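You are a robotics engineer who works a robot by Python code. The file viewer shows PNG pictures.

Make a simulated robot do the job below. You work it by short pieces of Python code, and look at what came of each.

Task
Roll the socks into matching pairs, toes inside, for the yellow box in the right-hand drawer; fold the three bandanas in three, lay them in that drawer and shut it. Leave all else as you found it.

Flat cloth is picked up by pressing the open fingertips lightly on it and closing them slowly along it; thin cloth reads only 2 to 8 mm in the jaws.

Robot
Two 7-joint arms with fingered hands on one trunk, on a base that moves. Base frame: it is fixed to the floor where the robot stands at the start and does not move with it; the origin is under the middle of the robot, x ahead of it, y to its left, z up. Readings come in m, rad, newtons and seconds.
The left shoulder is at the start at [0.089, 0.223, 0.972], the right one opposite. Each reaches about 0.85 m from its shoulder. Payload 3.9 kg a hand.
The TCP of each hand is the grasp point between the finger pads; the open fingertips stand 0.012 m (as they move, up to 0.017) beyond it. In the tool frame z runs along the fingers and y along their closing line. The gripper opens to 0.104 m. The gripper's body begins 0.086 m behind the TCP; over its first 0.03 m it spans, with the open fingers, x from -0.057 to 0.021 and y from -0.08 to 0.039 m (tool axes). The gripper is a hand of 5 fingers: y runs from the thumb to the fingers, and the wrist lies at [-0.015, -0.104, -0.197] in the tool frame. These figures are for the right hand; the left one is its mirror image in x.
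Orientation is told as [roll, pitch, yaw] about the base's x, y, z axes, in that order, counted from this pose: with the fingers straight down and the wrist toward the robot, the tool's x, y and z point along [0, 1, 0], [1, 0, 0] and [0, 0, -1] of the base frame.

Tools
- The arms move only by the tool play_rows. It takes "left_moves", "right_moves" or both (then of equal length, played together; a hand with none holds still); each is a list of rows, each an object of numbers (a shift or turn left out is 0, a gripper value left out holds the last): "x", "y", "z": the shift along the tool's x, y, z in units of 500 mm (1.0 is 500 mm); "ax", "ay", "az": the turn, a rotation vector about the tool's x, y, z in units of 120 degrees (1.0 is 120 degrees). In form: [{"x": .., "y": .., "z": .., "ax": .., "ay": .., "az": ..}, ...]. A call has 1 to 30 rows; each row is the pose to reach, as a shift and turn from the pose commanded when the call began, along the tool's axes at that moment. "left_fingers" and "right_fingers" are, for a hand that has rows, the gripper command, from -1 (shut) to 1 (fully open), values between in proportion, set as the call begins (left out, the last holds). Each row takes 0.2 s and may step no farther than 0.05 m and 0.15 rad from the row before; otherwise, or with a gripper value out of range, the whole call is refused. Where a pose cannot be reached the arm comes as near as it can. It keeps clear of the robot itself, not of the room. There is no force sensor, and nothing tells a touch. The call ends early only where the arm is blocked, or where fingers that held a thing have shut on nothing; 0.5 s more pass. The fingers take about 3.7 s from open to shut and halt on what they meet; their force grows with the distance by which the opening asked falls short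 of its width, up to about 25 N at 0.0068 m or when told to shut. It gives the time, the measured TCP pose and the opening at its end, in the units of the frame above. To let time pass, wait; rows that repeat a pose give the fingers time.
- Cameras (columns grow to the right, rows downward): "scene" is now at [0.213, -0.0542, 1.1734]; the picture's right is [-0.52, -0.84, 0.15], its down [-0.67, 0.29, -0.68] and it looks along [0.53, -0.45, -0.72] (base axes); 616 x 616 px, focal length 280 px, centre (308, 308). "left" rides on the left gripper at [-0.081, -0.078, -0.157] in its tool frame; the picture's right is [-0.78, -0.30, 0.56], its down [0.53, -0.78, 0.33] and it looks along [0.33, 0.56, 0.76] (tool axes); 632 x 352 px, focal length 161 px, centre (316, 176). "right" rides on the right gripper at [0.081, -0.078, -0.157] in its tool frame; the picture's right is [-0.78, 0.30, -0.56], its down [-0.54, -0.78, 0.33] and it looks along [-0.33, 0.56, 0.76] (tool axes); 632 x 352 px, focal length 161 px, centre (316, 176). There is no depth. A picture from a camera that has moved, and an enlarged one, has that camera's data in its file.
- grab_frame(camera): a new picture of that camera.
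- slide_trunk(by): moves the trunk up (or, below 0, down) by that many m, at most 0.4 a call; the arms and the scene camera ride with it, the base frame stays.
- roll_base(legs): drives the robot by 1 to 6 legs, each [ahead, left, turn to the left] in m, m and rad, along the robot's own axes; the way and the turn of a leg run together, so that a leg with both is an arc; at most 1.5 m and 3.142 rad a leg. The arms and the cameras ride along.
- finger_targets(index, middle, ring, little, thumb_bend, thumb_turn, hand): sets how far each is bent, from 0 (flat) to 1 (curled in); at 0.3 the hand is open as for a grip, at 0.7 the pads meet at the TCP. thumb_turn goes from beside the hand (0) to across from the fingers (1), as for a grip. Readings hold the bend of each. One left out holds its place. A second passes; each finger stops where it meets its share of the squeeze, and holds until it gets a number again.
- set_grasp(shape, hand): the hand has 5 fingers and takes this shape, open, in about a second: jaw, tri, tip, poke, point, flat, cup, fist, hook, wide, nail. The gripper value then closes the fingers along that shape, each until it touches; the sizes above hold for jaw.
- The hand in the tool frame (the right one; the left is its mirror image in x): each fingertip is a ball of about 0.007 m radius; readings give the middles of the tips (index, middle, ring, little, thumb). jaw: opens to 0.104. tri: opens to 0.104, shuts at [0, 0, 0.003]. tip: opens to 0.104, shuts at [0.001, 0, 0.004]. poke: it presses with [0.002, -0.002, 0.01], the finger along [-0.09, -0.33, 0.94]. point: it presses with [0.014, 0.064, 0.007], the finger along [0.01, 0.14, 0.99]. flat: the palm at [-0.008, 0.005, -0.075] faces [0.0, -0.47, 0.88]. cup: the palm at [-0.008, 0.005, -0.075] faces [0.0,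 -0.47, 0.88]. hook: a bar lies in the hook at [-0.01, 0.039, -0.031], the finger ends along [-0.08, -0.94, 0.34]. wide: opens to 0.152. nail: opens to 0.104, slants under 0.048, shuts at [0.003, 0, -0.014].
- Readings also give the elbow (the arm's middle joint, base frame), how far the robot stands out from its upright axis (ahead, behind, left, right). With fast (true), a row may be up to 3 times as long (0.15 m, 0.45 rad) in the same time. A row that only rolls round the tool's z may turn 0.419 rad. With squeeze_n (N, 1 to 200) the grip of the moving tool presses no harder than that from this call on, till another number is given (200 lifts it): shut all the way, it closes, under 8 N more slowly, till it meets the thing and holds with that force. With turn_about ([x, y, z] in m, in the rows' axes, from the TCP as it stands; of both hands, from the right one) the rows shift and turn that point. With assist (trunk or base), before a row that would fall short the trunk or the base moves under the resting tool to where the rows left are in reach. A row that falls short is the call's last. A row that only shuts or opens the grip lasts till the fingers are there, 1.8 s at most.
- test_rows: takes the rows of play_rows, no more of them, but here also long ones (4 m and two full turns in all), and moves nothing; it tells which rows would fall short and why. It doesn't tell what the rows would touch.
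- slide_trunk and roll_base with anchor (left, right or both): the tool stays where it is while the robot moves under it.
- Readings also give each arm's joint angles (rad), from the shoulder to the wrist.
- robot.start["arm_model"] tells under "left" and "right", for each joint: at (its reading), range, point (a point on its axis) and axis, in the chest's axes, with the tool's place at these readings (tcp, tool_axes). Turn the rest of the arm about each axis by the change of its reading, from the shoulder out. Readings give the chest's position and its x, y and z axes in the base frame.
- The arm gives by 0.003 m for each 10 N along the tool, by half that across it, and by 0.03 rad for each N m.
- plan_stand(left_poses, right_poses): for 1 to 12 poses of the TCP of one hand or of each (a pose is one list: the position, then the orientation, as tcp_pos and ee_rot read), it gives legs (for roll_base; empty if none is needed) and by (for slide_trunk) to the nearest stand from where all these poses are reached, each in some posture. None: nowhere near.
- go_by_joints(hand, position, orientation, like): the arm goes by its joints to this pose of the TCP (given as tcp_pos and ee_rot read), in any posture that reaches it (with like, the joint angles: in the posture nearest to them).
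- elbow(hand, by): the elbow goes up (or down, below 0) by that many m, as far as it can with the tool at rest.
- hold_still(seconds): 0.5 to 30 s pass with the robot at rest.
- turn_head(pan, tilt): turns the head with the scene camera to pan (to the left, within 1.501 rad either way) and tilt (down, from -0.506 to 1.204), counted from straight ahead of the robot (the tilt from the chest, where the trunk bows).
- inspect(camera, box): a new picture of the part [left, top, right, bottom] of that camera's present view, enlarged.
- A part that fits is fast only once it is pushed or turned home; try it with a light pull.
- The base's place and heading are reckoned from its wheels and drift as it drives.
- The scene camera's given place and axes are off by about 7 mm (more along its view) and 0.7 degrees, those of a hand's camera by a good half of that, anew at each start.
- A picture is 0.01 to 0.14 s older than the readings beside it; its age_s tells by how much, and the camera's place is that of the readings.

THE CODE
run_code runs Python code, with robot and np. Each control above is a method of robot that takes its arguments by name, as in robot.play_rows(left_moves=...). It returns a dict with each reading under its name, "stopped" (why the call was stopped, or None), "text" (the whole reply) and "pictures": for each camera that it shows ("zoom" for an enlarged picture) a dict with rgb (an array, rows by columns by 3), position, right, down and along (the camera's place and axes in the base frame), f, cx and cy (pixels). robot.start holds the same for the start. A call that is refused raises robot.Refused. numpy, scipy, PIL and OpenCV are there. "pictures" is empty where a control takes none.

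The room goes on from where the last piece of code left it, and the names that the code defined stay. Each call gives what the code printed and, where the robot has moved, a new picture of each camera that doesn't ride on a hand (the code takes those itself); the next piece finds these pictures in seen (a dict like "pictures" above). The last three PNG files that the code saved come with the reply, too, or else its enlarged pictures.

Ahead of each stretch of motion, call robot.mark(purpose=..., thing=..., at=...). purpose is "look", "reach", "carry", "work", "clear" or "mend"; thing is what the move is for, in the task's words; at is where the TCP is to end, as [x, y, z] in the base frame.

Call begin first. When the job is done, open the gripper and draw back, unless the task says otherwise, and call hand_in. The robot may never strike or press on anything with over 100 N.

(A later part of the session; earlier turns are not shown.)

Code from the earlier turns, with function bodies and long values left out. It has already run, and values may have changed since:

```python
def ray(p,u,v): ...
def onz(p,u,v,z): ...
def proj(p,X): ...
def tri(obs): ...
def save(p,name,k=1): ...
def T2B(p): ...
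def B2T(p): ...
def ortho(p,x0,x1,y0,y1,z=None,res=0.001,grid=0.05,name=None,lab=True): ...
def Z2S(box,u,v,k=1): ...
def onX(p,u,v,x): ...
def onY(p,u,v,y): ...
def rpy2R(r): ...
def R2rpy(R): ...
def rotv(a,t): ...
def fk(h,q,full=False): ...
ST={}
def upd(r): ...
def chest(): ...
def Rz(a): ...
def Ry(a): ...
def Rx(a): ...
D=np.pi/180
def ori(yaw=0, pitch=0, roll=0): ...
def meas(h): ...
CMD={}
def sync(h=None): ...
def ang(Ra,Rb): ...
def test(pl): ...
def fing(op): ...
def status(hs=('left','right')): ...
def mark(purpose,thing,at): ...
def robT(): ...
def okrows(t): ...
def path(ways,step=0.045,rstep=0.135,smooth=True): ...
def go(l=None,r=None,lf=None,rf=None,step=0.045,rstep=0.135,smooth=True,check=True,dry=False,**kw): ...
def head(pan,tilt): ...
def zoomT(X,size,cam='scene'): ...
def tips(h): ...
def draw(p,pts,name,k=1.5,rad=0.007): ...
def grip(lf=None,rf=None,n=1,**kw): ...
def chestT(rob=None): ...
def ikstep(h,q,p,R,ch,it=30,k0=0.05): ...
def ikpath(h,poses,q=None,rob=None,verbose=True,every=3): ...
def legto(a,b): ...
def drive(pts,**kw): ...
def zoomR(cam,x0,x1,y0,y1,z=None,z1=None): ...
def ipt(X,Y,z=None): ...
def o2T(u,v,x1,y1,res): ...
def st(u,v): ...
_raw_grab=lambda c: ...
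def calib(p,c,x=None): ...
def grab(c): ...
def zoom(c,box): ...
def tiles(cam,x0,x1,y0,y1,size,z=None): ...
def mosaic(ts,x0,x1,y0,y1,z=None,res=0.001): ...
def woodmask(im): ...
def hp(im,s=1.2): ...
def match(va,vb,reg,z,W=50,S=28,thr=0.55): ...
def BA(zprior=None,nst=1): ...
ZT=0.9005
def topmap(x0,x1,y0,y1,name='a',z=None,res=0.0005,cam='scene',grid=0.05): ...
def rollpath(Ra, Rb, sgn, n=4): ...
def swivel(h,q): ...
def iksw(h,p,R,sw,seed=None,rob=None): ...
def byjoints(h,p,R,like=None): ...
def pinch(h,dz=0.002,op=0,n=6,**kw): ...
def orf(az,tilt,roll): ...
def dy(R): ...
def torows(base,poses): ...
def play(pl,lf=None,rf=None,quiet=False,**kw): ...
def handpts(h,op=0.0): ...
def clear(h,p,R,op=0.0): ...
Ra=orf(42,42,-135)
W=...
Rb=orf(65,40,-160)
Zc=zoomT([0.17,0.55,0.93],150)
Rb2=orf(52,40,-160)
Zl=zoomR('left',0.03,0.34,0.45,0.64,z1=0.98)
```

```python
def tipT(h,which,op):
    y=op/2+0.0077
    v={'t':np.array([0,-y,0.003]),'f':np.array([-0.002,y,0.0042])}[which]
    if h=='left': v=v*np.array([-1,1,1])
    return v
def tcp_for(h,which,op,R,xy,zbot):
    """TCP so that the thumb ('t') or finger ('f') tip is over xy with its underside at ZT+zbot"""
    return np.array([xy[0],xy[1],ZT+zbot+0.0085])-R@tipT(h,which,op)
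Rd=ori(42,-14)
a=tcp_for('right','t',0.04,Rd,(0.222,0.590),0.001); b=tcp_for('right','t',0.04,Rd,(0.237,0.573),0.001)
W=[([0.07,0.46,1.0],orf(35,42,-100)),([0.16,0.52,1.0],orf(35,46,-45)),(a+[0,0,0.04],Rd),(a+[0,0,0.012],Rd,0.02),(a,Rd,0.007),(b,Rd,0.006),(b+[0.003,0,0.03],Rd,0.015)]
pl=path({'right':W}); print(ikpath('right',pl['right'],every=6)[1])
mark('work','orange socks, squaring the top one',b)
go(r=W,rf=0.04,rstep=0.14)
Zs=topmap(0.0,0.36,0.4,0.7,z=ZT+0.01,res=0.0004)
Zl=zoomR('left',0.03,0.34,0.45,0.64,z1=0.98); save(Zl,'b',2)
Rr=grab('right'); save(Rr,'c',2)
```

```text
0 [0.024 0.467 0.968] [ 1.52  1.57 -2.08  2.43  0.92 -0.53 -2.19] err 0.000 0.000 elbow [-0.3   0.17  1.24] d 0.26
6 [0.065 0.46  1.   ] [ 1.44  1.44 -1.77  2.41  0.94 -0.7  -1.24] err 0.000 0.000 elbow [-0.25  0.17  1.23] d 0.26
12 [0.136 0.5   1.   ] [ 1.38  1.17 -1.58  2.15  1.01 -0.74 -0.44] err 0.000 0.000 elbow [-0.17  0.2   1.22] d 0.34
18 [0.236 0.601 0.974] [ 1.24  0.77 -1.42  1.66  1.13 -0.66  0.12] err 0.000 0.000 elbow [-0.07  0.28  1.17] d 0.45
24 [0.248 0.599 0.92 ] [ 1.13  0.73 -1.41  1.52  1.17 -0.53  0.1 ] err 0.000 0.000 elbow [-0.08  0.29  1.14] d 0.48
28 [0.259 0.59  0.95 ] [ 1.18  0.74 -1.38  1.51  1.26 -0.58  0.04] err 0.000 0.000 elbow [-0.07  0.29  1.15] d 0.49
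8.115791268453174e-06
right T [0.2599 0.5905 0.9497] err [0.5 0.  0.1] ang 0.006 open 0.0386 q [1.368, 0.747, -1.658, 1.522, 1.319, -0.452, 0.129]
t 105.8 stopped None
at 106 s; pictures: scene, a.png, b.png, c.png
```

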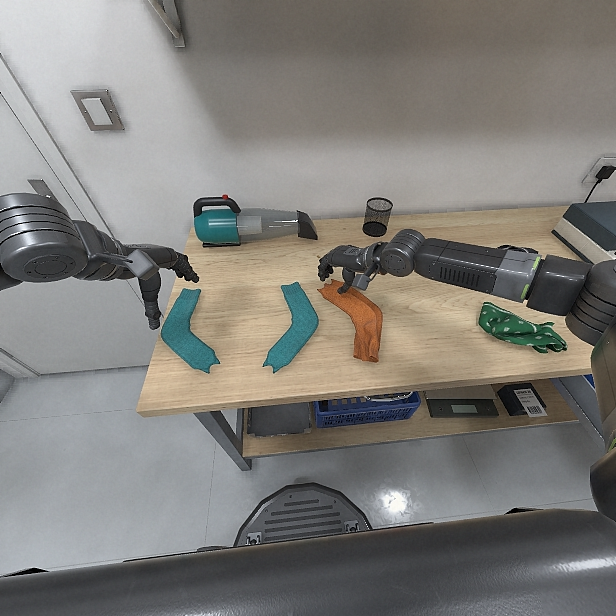

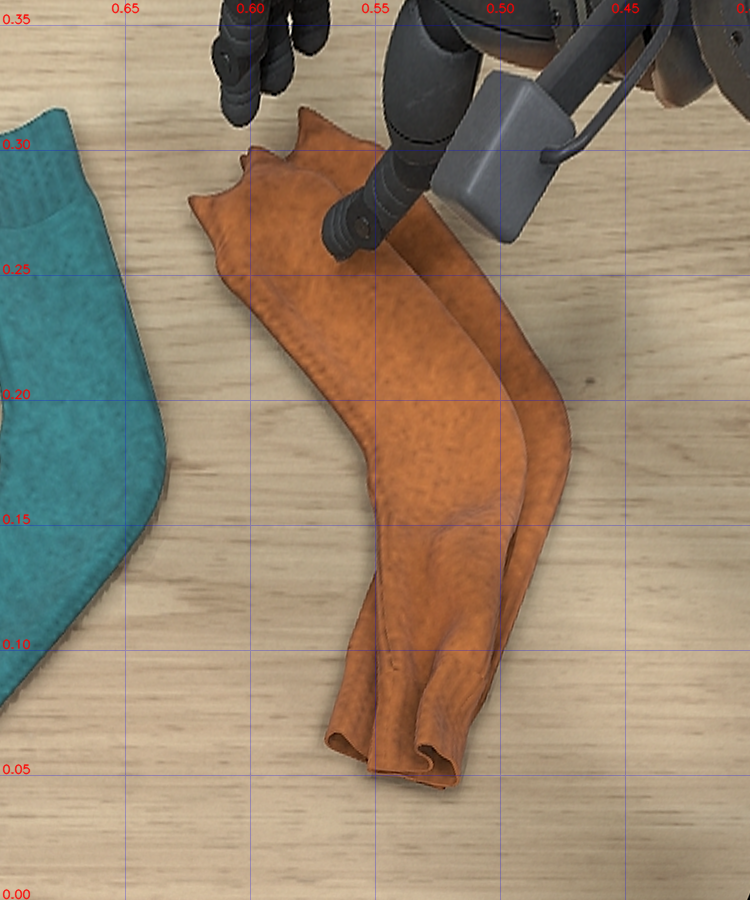

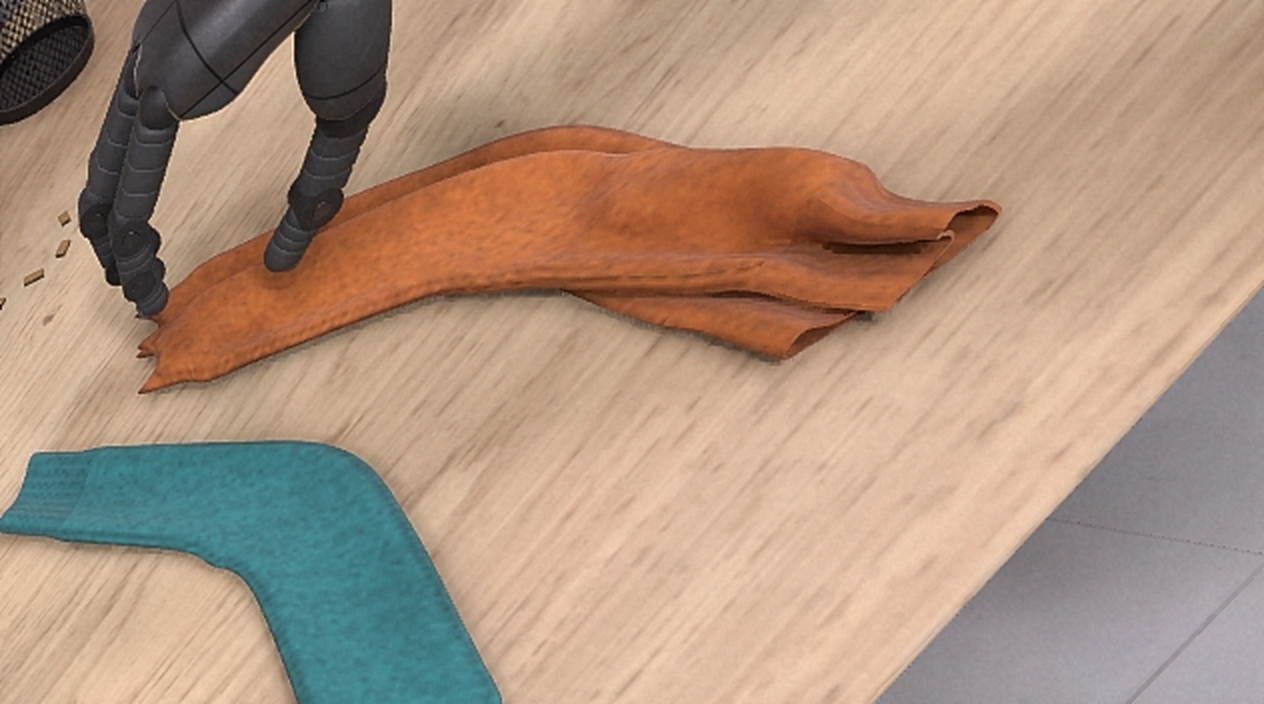

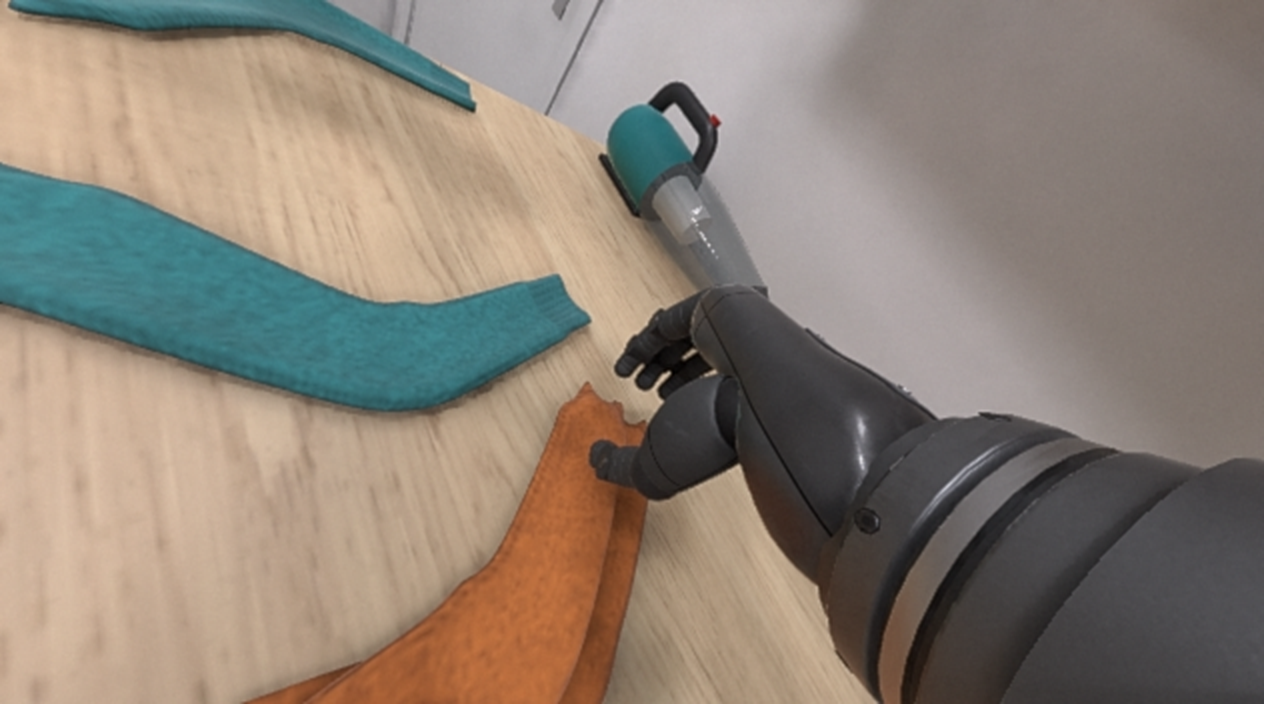

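```python
def u2(yaw): return np.array([np.cos(yaw*D),np.sin(yaw*D),0])
def closing(h,R,op0,fxy,slide,zb=-0.0015,op1=0.0,which='f',n=None):
    """rows for closing from op0 with the 'which' tip kept at table height; TCP slides by 'slide' (vector)"""
    p0=tcp_for(h,which,op0,R,fxy,zb); n=n or max(4,int(np.ceil((op0-op1)/0.028/0.2))+1); rows=[]
    for i in range(n):
        f=min(1,(i+1)/(n-1)); op=op0+(op1-op0)*f
        p=p0+np.array(slide)*f; p[2]=tcp_for(h,which,op,R,fxy,zb)[2]; rows.append((p,R))
    return p0,rows
def views(x0,x1,y0,y1,z1=0.98,side='left',rz=True):
    p=zoomR('scene',x0,x1,y0,y1,z1=z1); save(p,'a',1.5)
    q=zoomR(side,x0,x1,y0,y1,z1=z1); save(q,'b',2)
    if rz:
        o='right' if side=='left' else 'left'
        r=zoom(o,[170,110,410,290] if o=='right' else [222,110,462,290]); save(r,'c',1.6)
    return p,q
Rg=ori(40,6); dirv=u2(40)
p0,rows=closing('right',Rg,0.031,(0.300,0.601),-0.006*dirv)
mark('work','orange socks, rolling from the toes',p0)
go(r=[(p0+[0,0,0.02],Rg,0.03),(p0,Rg,0.008)],rf=0.031)
print(B2T(tips('right')))
play({'right':rows},rf=0,squeeze_n=10)
print(B2T(tips('right')),ST['right_fingertips'])
views(0.2,0.33,0.52,0.65,0.95);
```

```text
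right T [0.2818 0.588  0.9155] err [0.4 0.  1.4] ang 0.006 open 0.0312 q [1.414, 0.499, -1.686, 1.168, 1.525, -0.791, -0.023]
t 108.2 stopped None
[[0.2953 0.6064 0.9091]
 [0.305  0.5931 0.9091]
 [0.3177 0.5819 0.9121]
 [0.3295 0.5726 0.9253]
 [0.2637 0.5727 0.9146]]
right T [0.2773 0.5842 0.9135] err [0.5 0.1 1. ] ang 0.003 open 0.0 q [1.417, 0.511, -1.705, 1.183, 1.531, -0.78, -0.017]
t 110.1 stopped None
[[0.2745 0.5916 0.9092]
 [0.2853 0.5756 0.909 ]
 [0.2935 0.5624 0.9124]
 [0.3062 0.5541 0.9259]
 [0.2701 0.5774 0.9105]] [[0.0075, 0.003, 0.004], [-0.0117, 0.0011, 0.0044], [-0.0271, -0.0014, 0.0013], [-0.0416, 0.0016, -0.0126], [-0.0006, -0.0095, 0.004]]
at 110 s; pictures: scene, a.png, b.png, c.png
```

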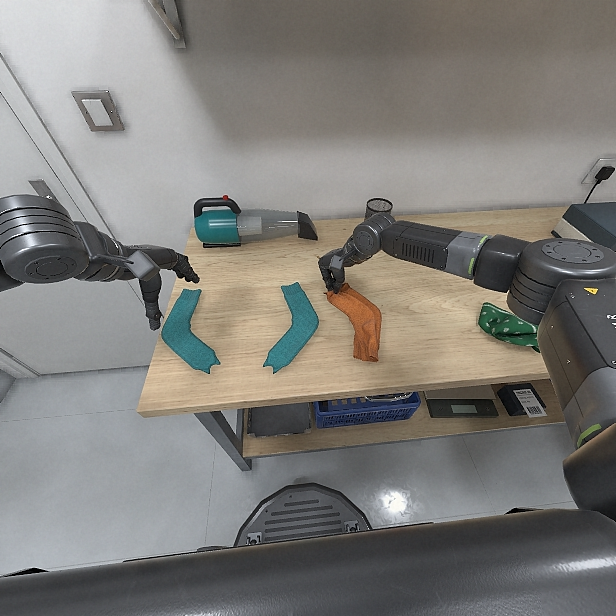

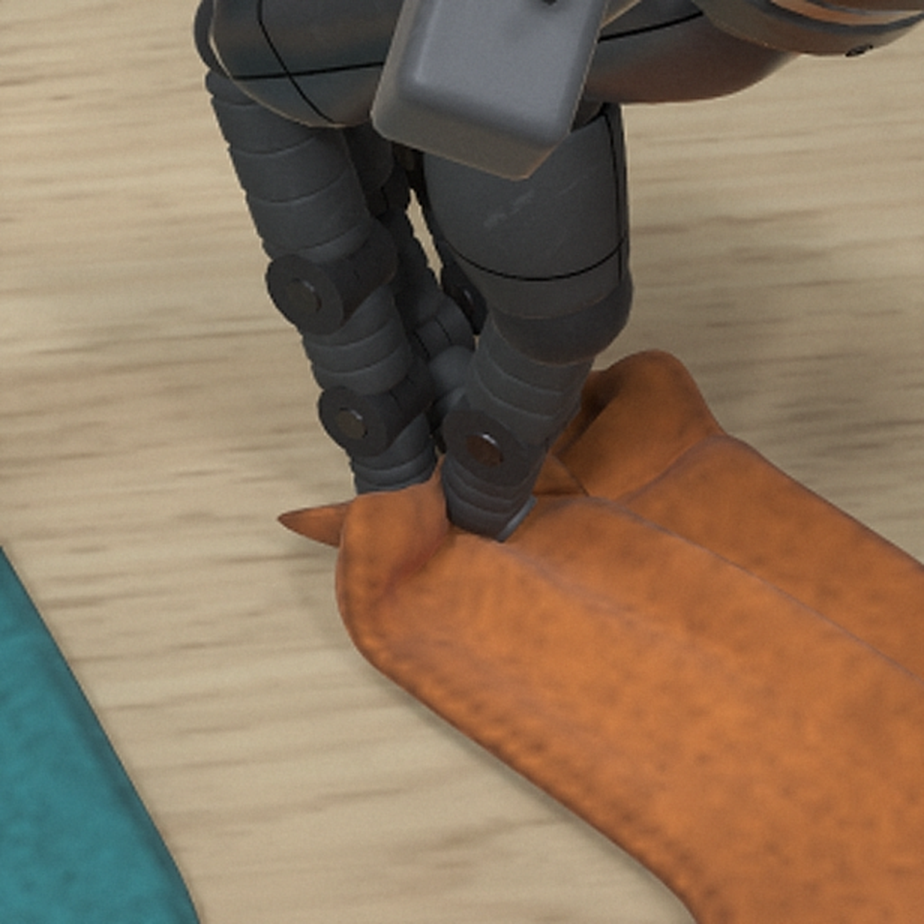

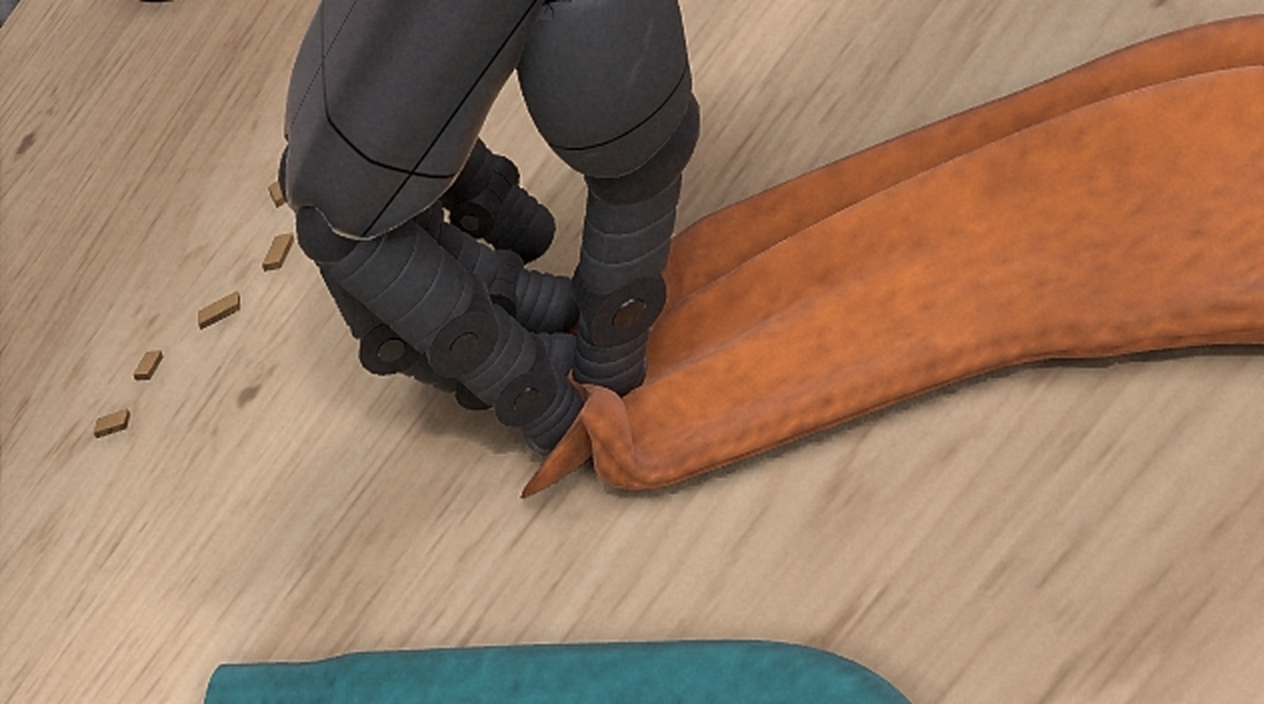

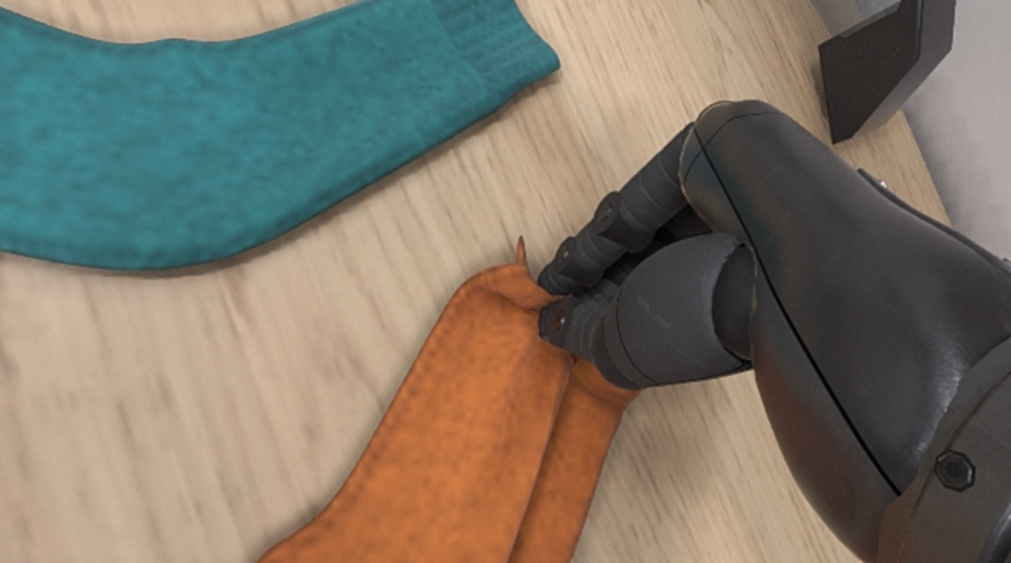

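```python
def arc(h,yaw0,yaw1,travel,height,zend,pit1,n=5,step=0.015,dirn=None):
    p,R=CMD[h]; pit0=np.degrees(-np.arcsin(np.clip(R[2,1],-1,1))); dv=-u2((yaw0+yaw1)/2) if dirn is None else dirn; W=[]
    for i in range(1,n+1):
        t=i/n; q=p+dv*travel*(1-np.cos(np.pi*t))/2; q[2]=p[2]+(zend-p[2])*t+height*np.sin(np.pi*t)
        W.append((q,ori(yaw0+(yaw1-yaw0)*t,pit0+(pit1-pit0)*t),step))
    return W
W=arc('right',40,40,0.065,0.02,0.932,-45)
print(clear('right',W[-1][0],W[-1][1]),clear('right',W[-1][0],W[-1][1],0.02))
go(r=W,rstep=0.1)
views(0.17,0.31,0.48,0.64,0.96);
```

```text
(0.014, 4) (0.0069, 4)
right T [0.2273 0.5417 0.9319] err [ 0.3 -0.7 -0.1] ang 0.004 open 0.0 q [0.777, 0.96, -1.253, 1.609, 0.859, 0.197, 0.237]
t 112.9 stopped None
at 113 s; pictures: scene, a.png, b.png, c.png
```

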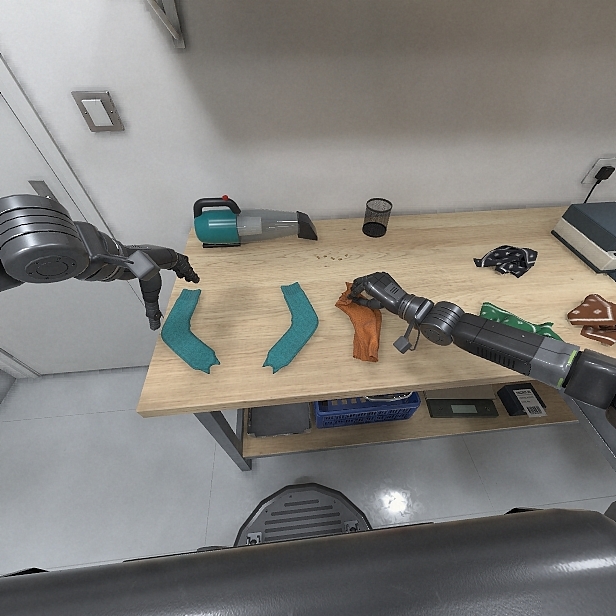

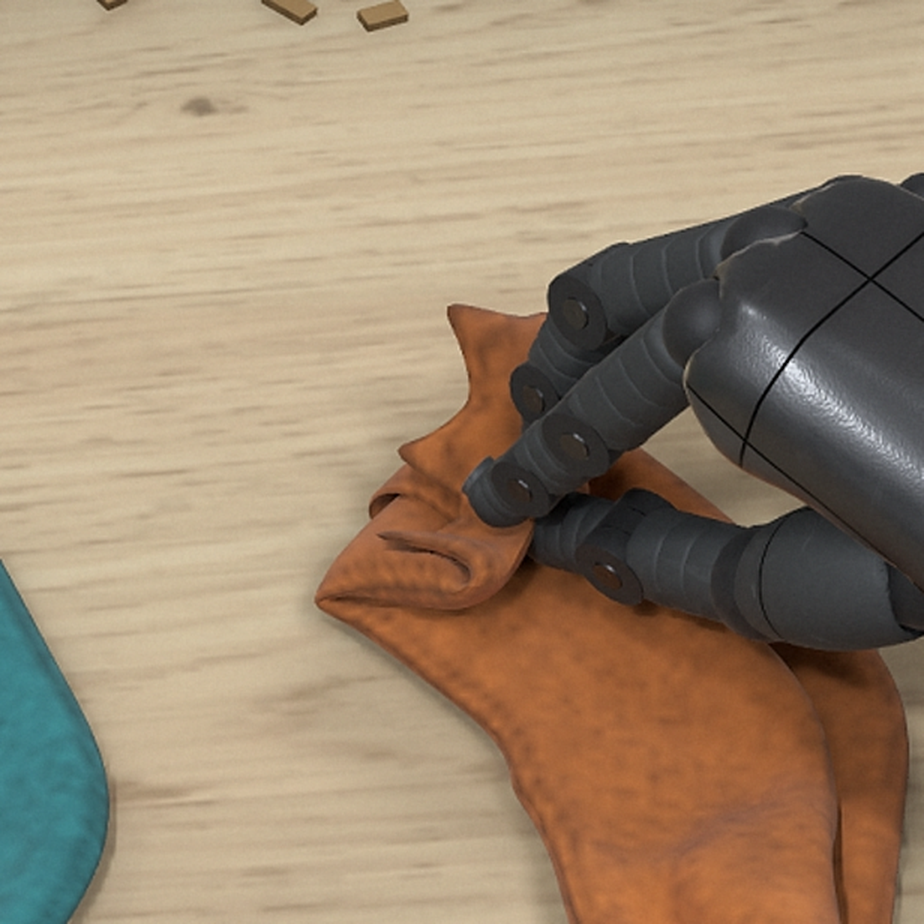

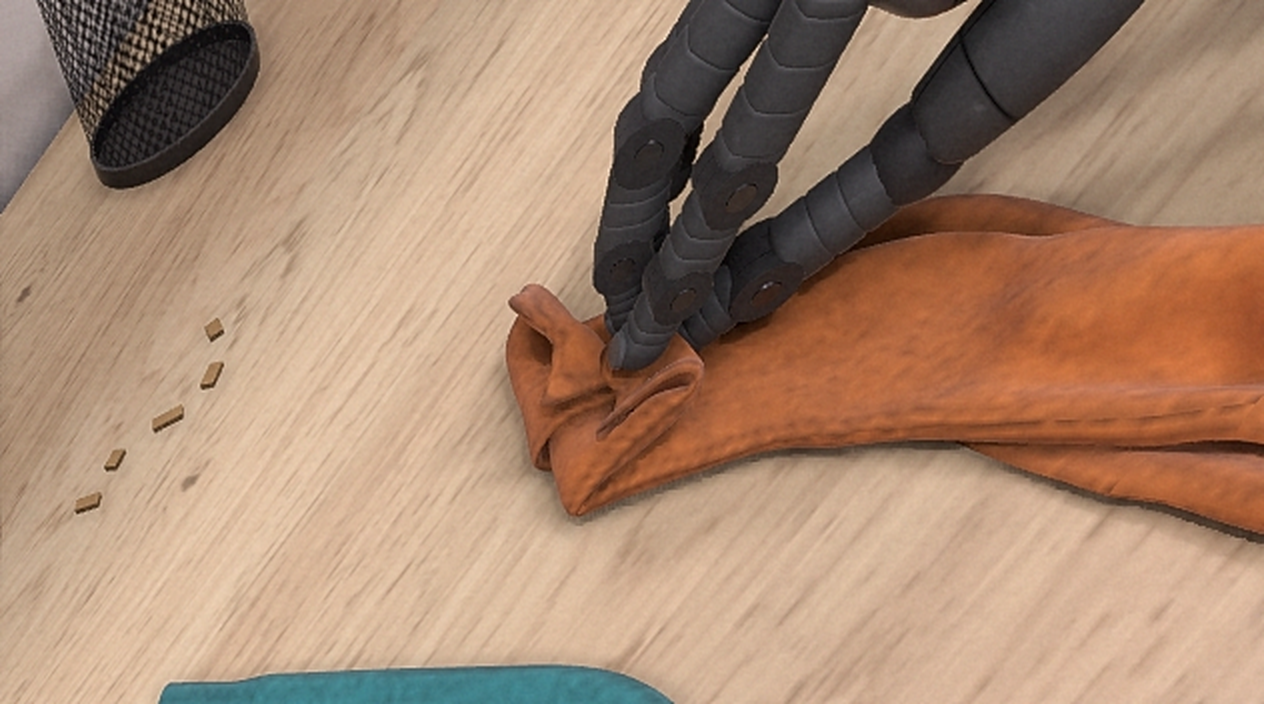

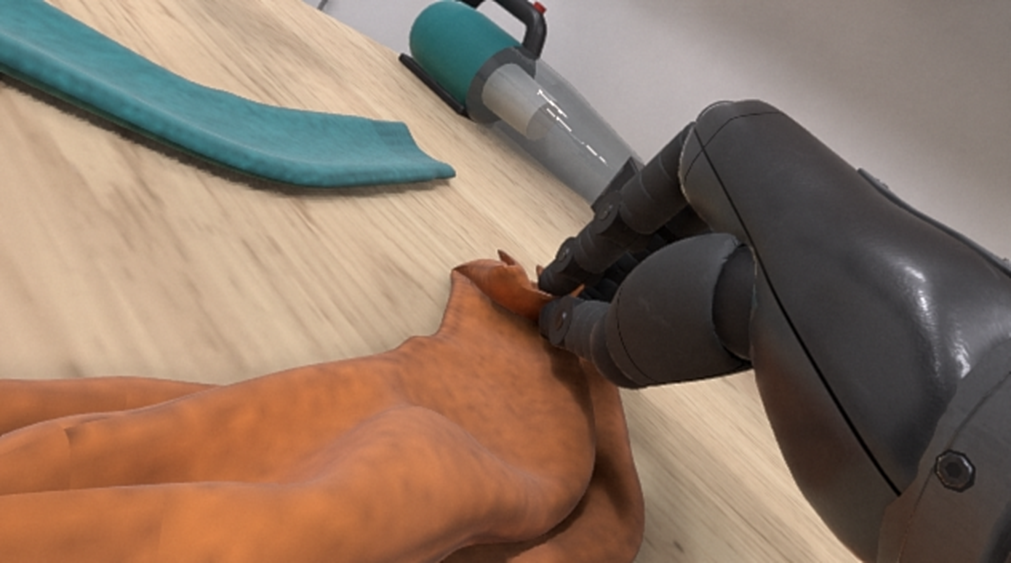

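```python
p,R=CMD['right']
go(r=[(p+[0,0,0.003]-0.003*dirv,R,0.002),(p+[0,0,0.02]-0.018*dirv,R,0.008),(p+[0,0,0.05]+0.0*dirv,ori(40,-20),0.02)],rf=0.03)
views(0.17,0.31,0.48,0.64,0.96);
```

```text
right T [0.2264 0.541  0.9815] err [-0.5 -1.3 -0.5] ang 0.003 open 0.0308 q [1.452, 0.976, -1.756, 1.742, 1.21, -0.318, 0.278]
t 115.5 stopped None
at 116 s; pictures: scene, a.png, b.png, c.png
```

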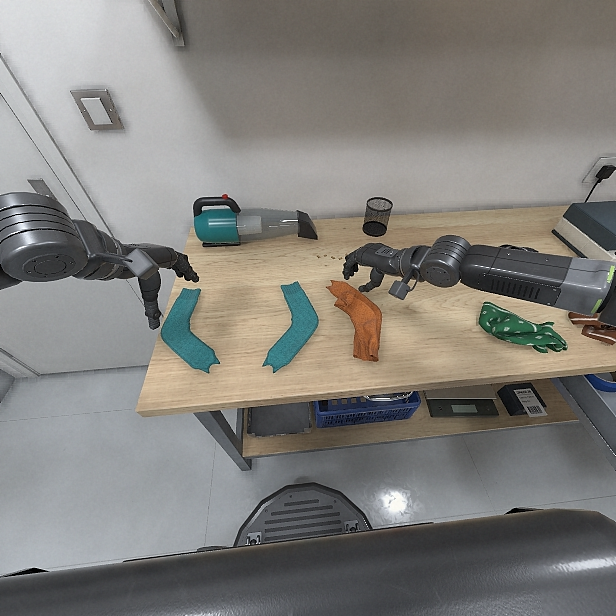

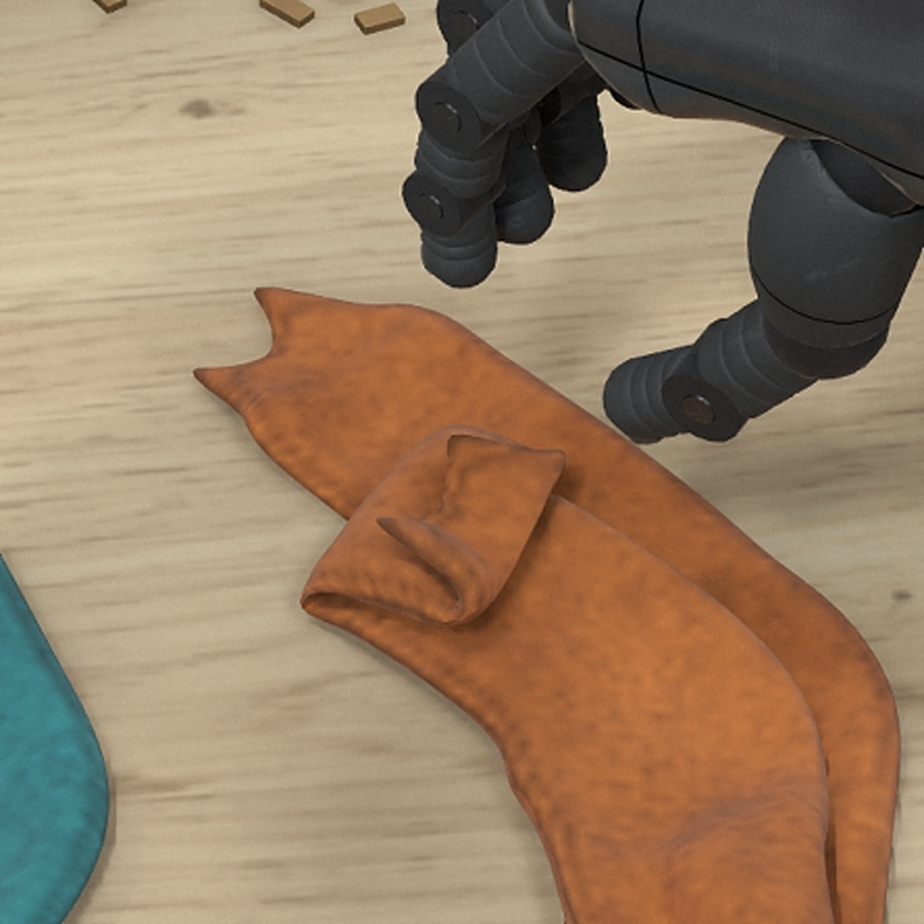

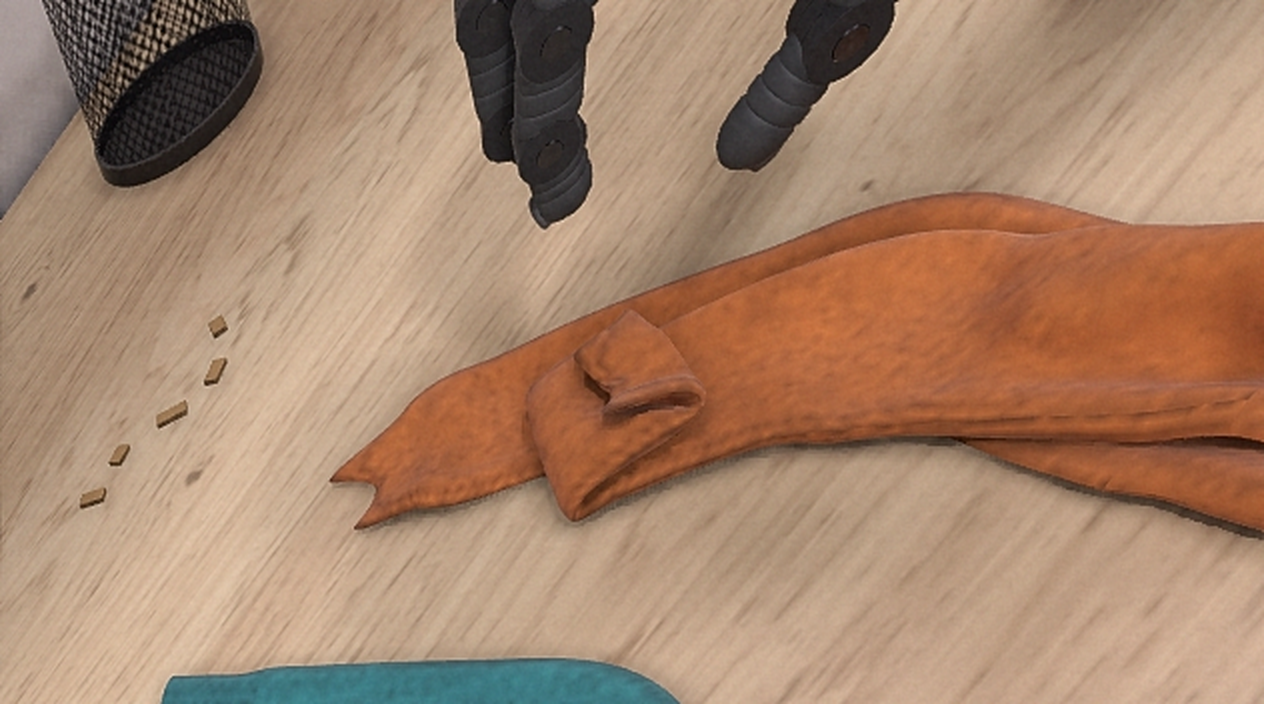

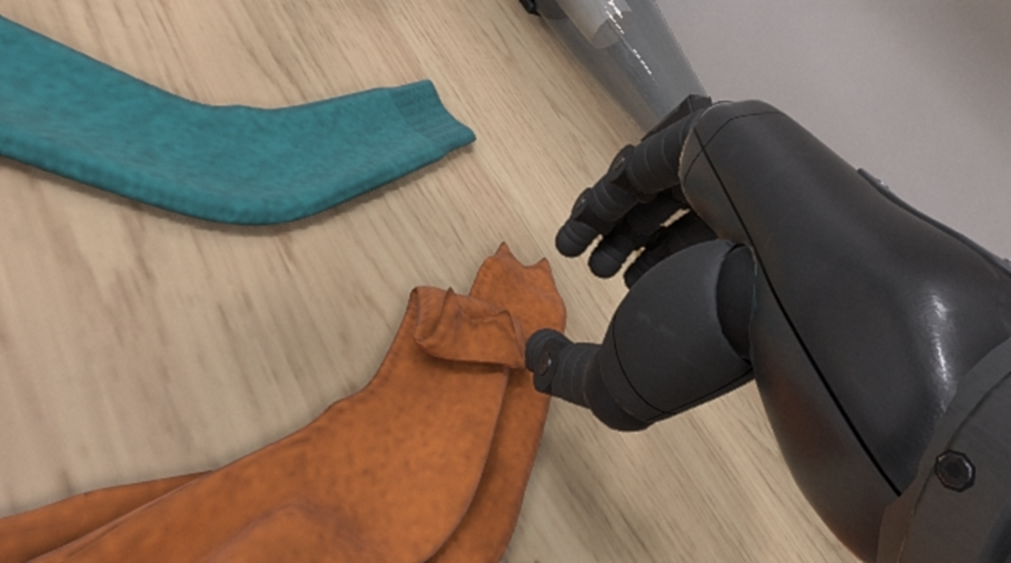

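```python
Zs=topmap(0.13,0.34,0.45,0.66,z=ZT+0.006,res=0.00025,grid=0.02)
Zl=zoomR('left',0.17,0.31,0.48,0.64,z1=0.96); Zc=zoomR('scene',0.17,0.31,0.48,0.64,z1=0.96)
for nm,a_,b_ in [('tipL',(377,520),(607,412)),('tipR',(452,437),(577,360)),('crestR',(565,452),(632,312)),('foldL',(303,603),(577,519))]:
    X,e=tri([(Zc,a_[0]/1.5,a_[1]/1.5),(Zl,b_[0]/2,b_[1]/2)]); print(nm,B2T(X),np.round(e,4))
```

```text
tipL [0.2192 0.5738 0.9329] [0.0002 0.0002]
tipR [0.2422 0.5537 0.9307] [0.0006 0.0006]
crestR [0.2416 0.5292 0.9241] [0.0006 0.0006]
foldL [0.2212 0.5867 0.9064] [0.0005 0.0005]
at 116 s; pictures: a.png
```

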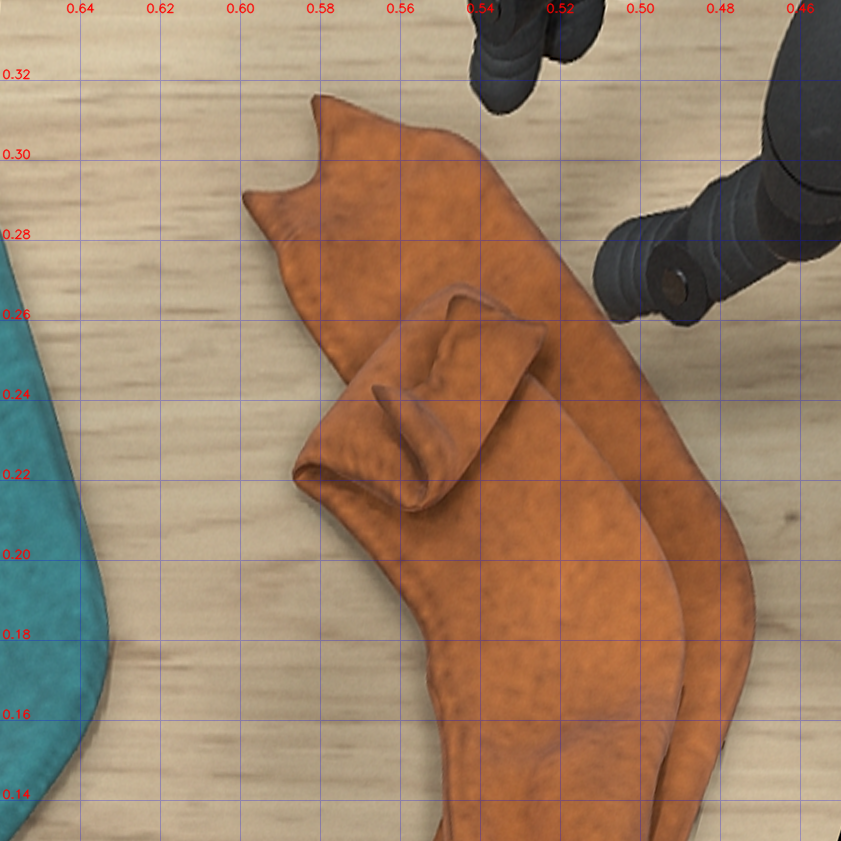

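```python
Rg=ori(38,8); dirv=u2(38)
p0,rows=closing('right',Rg,0.024,(0.3045,0.593),-0.008*dirv)
mark('work','orange socks, rolling from the toes',p0)
go(r=[(p0+[0.004,0.003,0.045],Rg,0.03),(p0+[0.002,0.002,0.015],Rg,0.015),(p0,Rg,0.008)],rf=0.024)
play({'right':rows},rf=0,squeeze_n=10)
print(ST['right_fingertips'])
Zl=zoomR('left',0.2,0.33,0.5,0.64,z1=0.96); save(Zl,'d',1.6)
W=arc('right',38,36,0.088,0.03,0.93,-48,dirn=-u2(31))
go(r=W,rstep=0.1)
views(0.16,0.3,0.47,0.63,0.96,rz=False);
```

```text
right T [0.2887 0.583  0.9148] err [0.3 0.1 0.4] ang 0.003 open 0.0246 q [1.468, 0.457, -1.78, 1.098, 1.618, -0.792, -0.03]
t 117.4 stopped None
right T [0.2821 0.5778 0.9128] err [ 0.  -0.2  0.1] ang 0.001 open 0.0 q [1.47, 0.483, -1.787, 1.138, 1.6, -0.784, -0.009]
t 119.1 stopped None
[[0.005, -0.0001, 0.003], [-0.0116, 0.0036, 0.0044], [-0.0279, -0.0003, -0.0009], [-0.0429, 0.0023, -0.0125], [-0.0012, -0.0061, 0.0041]]
right T [0.2071 0.5328 0.9304] err [0.5 0.1 0.4] ang 0.005 open 0.0 q [0.379, 0.894, -0.77, 1.709, 0.244, 0.086, 0.651]
t 122.5 stopped None
at 123 s; pictures: scene, d.png, a.png, b.png
```

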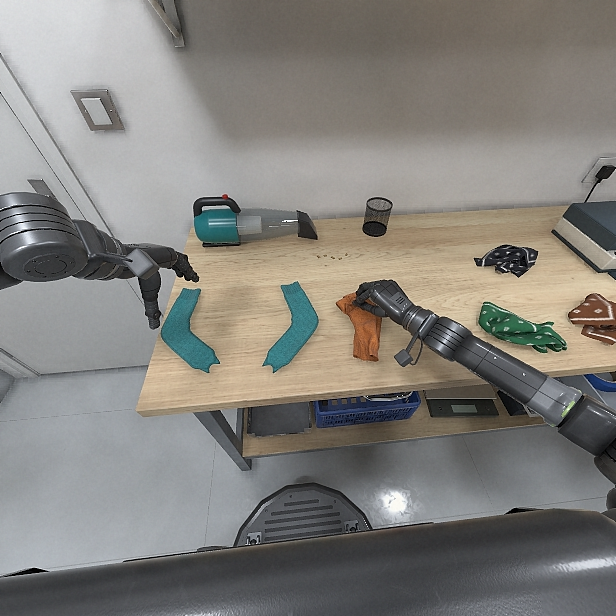

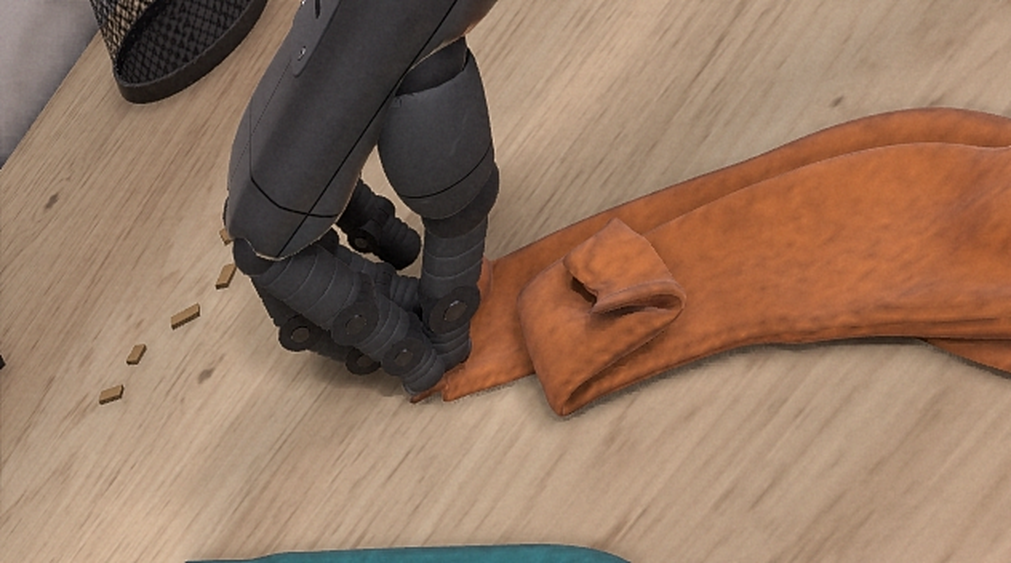

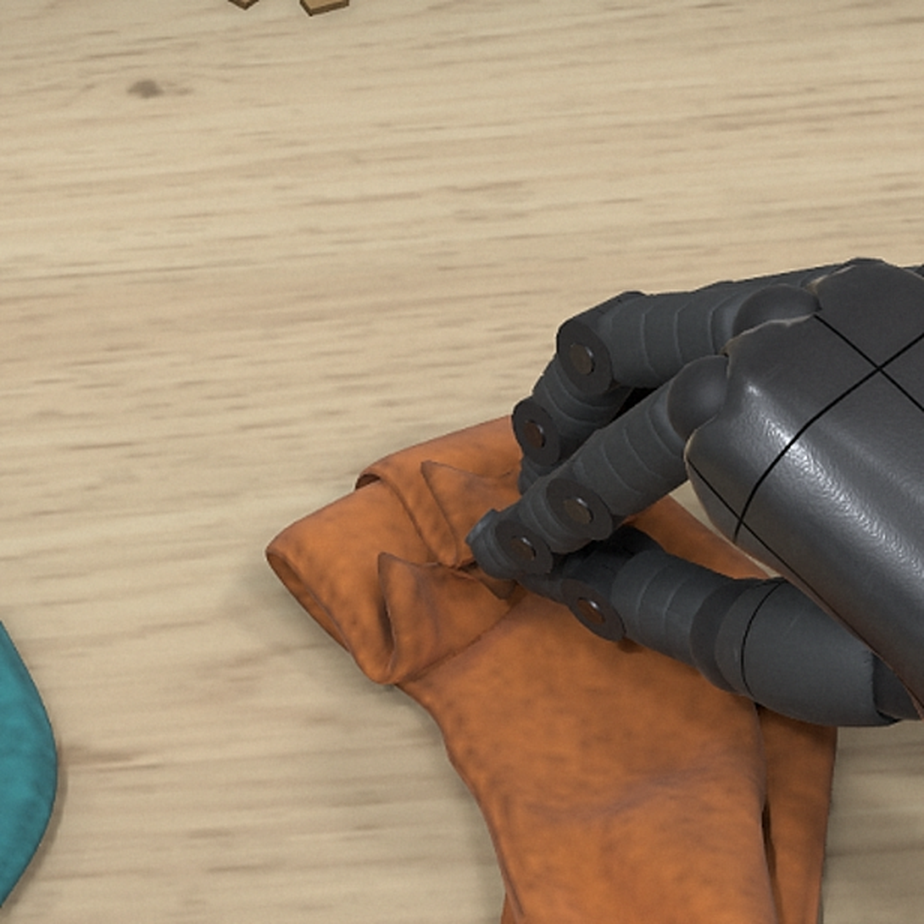

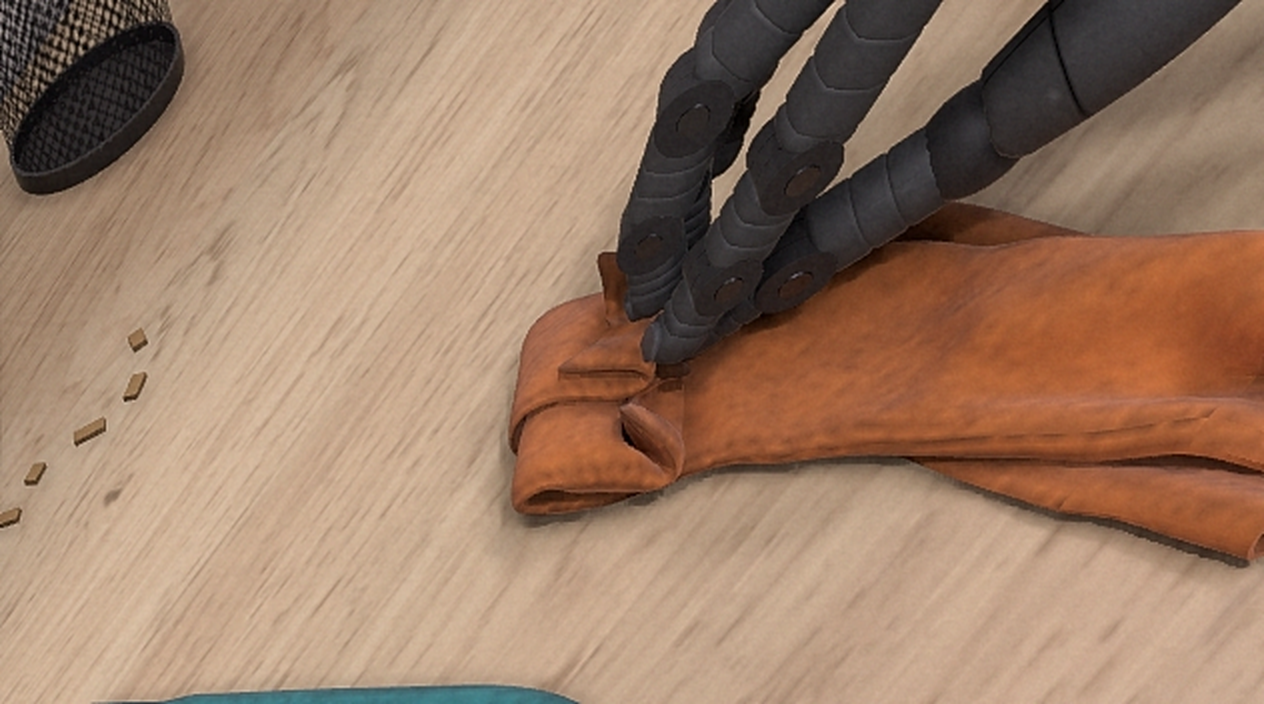

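```python
def release_pat(h,yaw,op1=0.035,zpat=0.009,back=0.008,pit1=12,n=7,lift=0.045):
    p,R=CMD[h]; pit0=np.degrees(-np.arcsin(R[2,1])); f0=p+R@tipT(h,'f',0.0); rows=[]
    for i in range(1,n+1):
        t=i/n; op=min(op1,0.0056*i); Rr_=ori(yaw,pit0+(pit1-pit0)*t)
        if ang(rows[-1][1] if rows else R,Rr_)>0.148: raise RuntimeError('too fast')
        f=f0+u2(yaw)*back*t+np.array([0,0,0.003*np.sin(np.pi*t)])
        rows.append((f-Rr_@tipT(h,'f',op),Rr_))
    pe=tcp_for(h,'f',op1,Rr_,f[:2],zpat)
    for t in (0.5,1): rows.append((rows[n-1][0]*(1-t)+pe*t,Rr_))
    rows.append((pe,Rr_))
    for t in (0.25,0.6,1): rows.append((pe+[0,0,lift*t],Rr_))
    return play({h:rows},**{('lf' if h=='left' else 'rf'):op1})
release_pat('right',36,n=8)
views(0.16,0.3,0.47,0.63,0.96);
```

```text
right T [0.2009 0.5287 0.9724] err [0.4 0.4 0.1] ang 0.005 open 0.0356 q [1.665, 0.752, -1.881, 1.583, 1.534, -0.895, 0.232]
t 125.9 stopped None
at 126 s; pictures: scene, a.png, b.png, c.png
```

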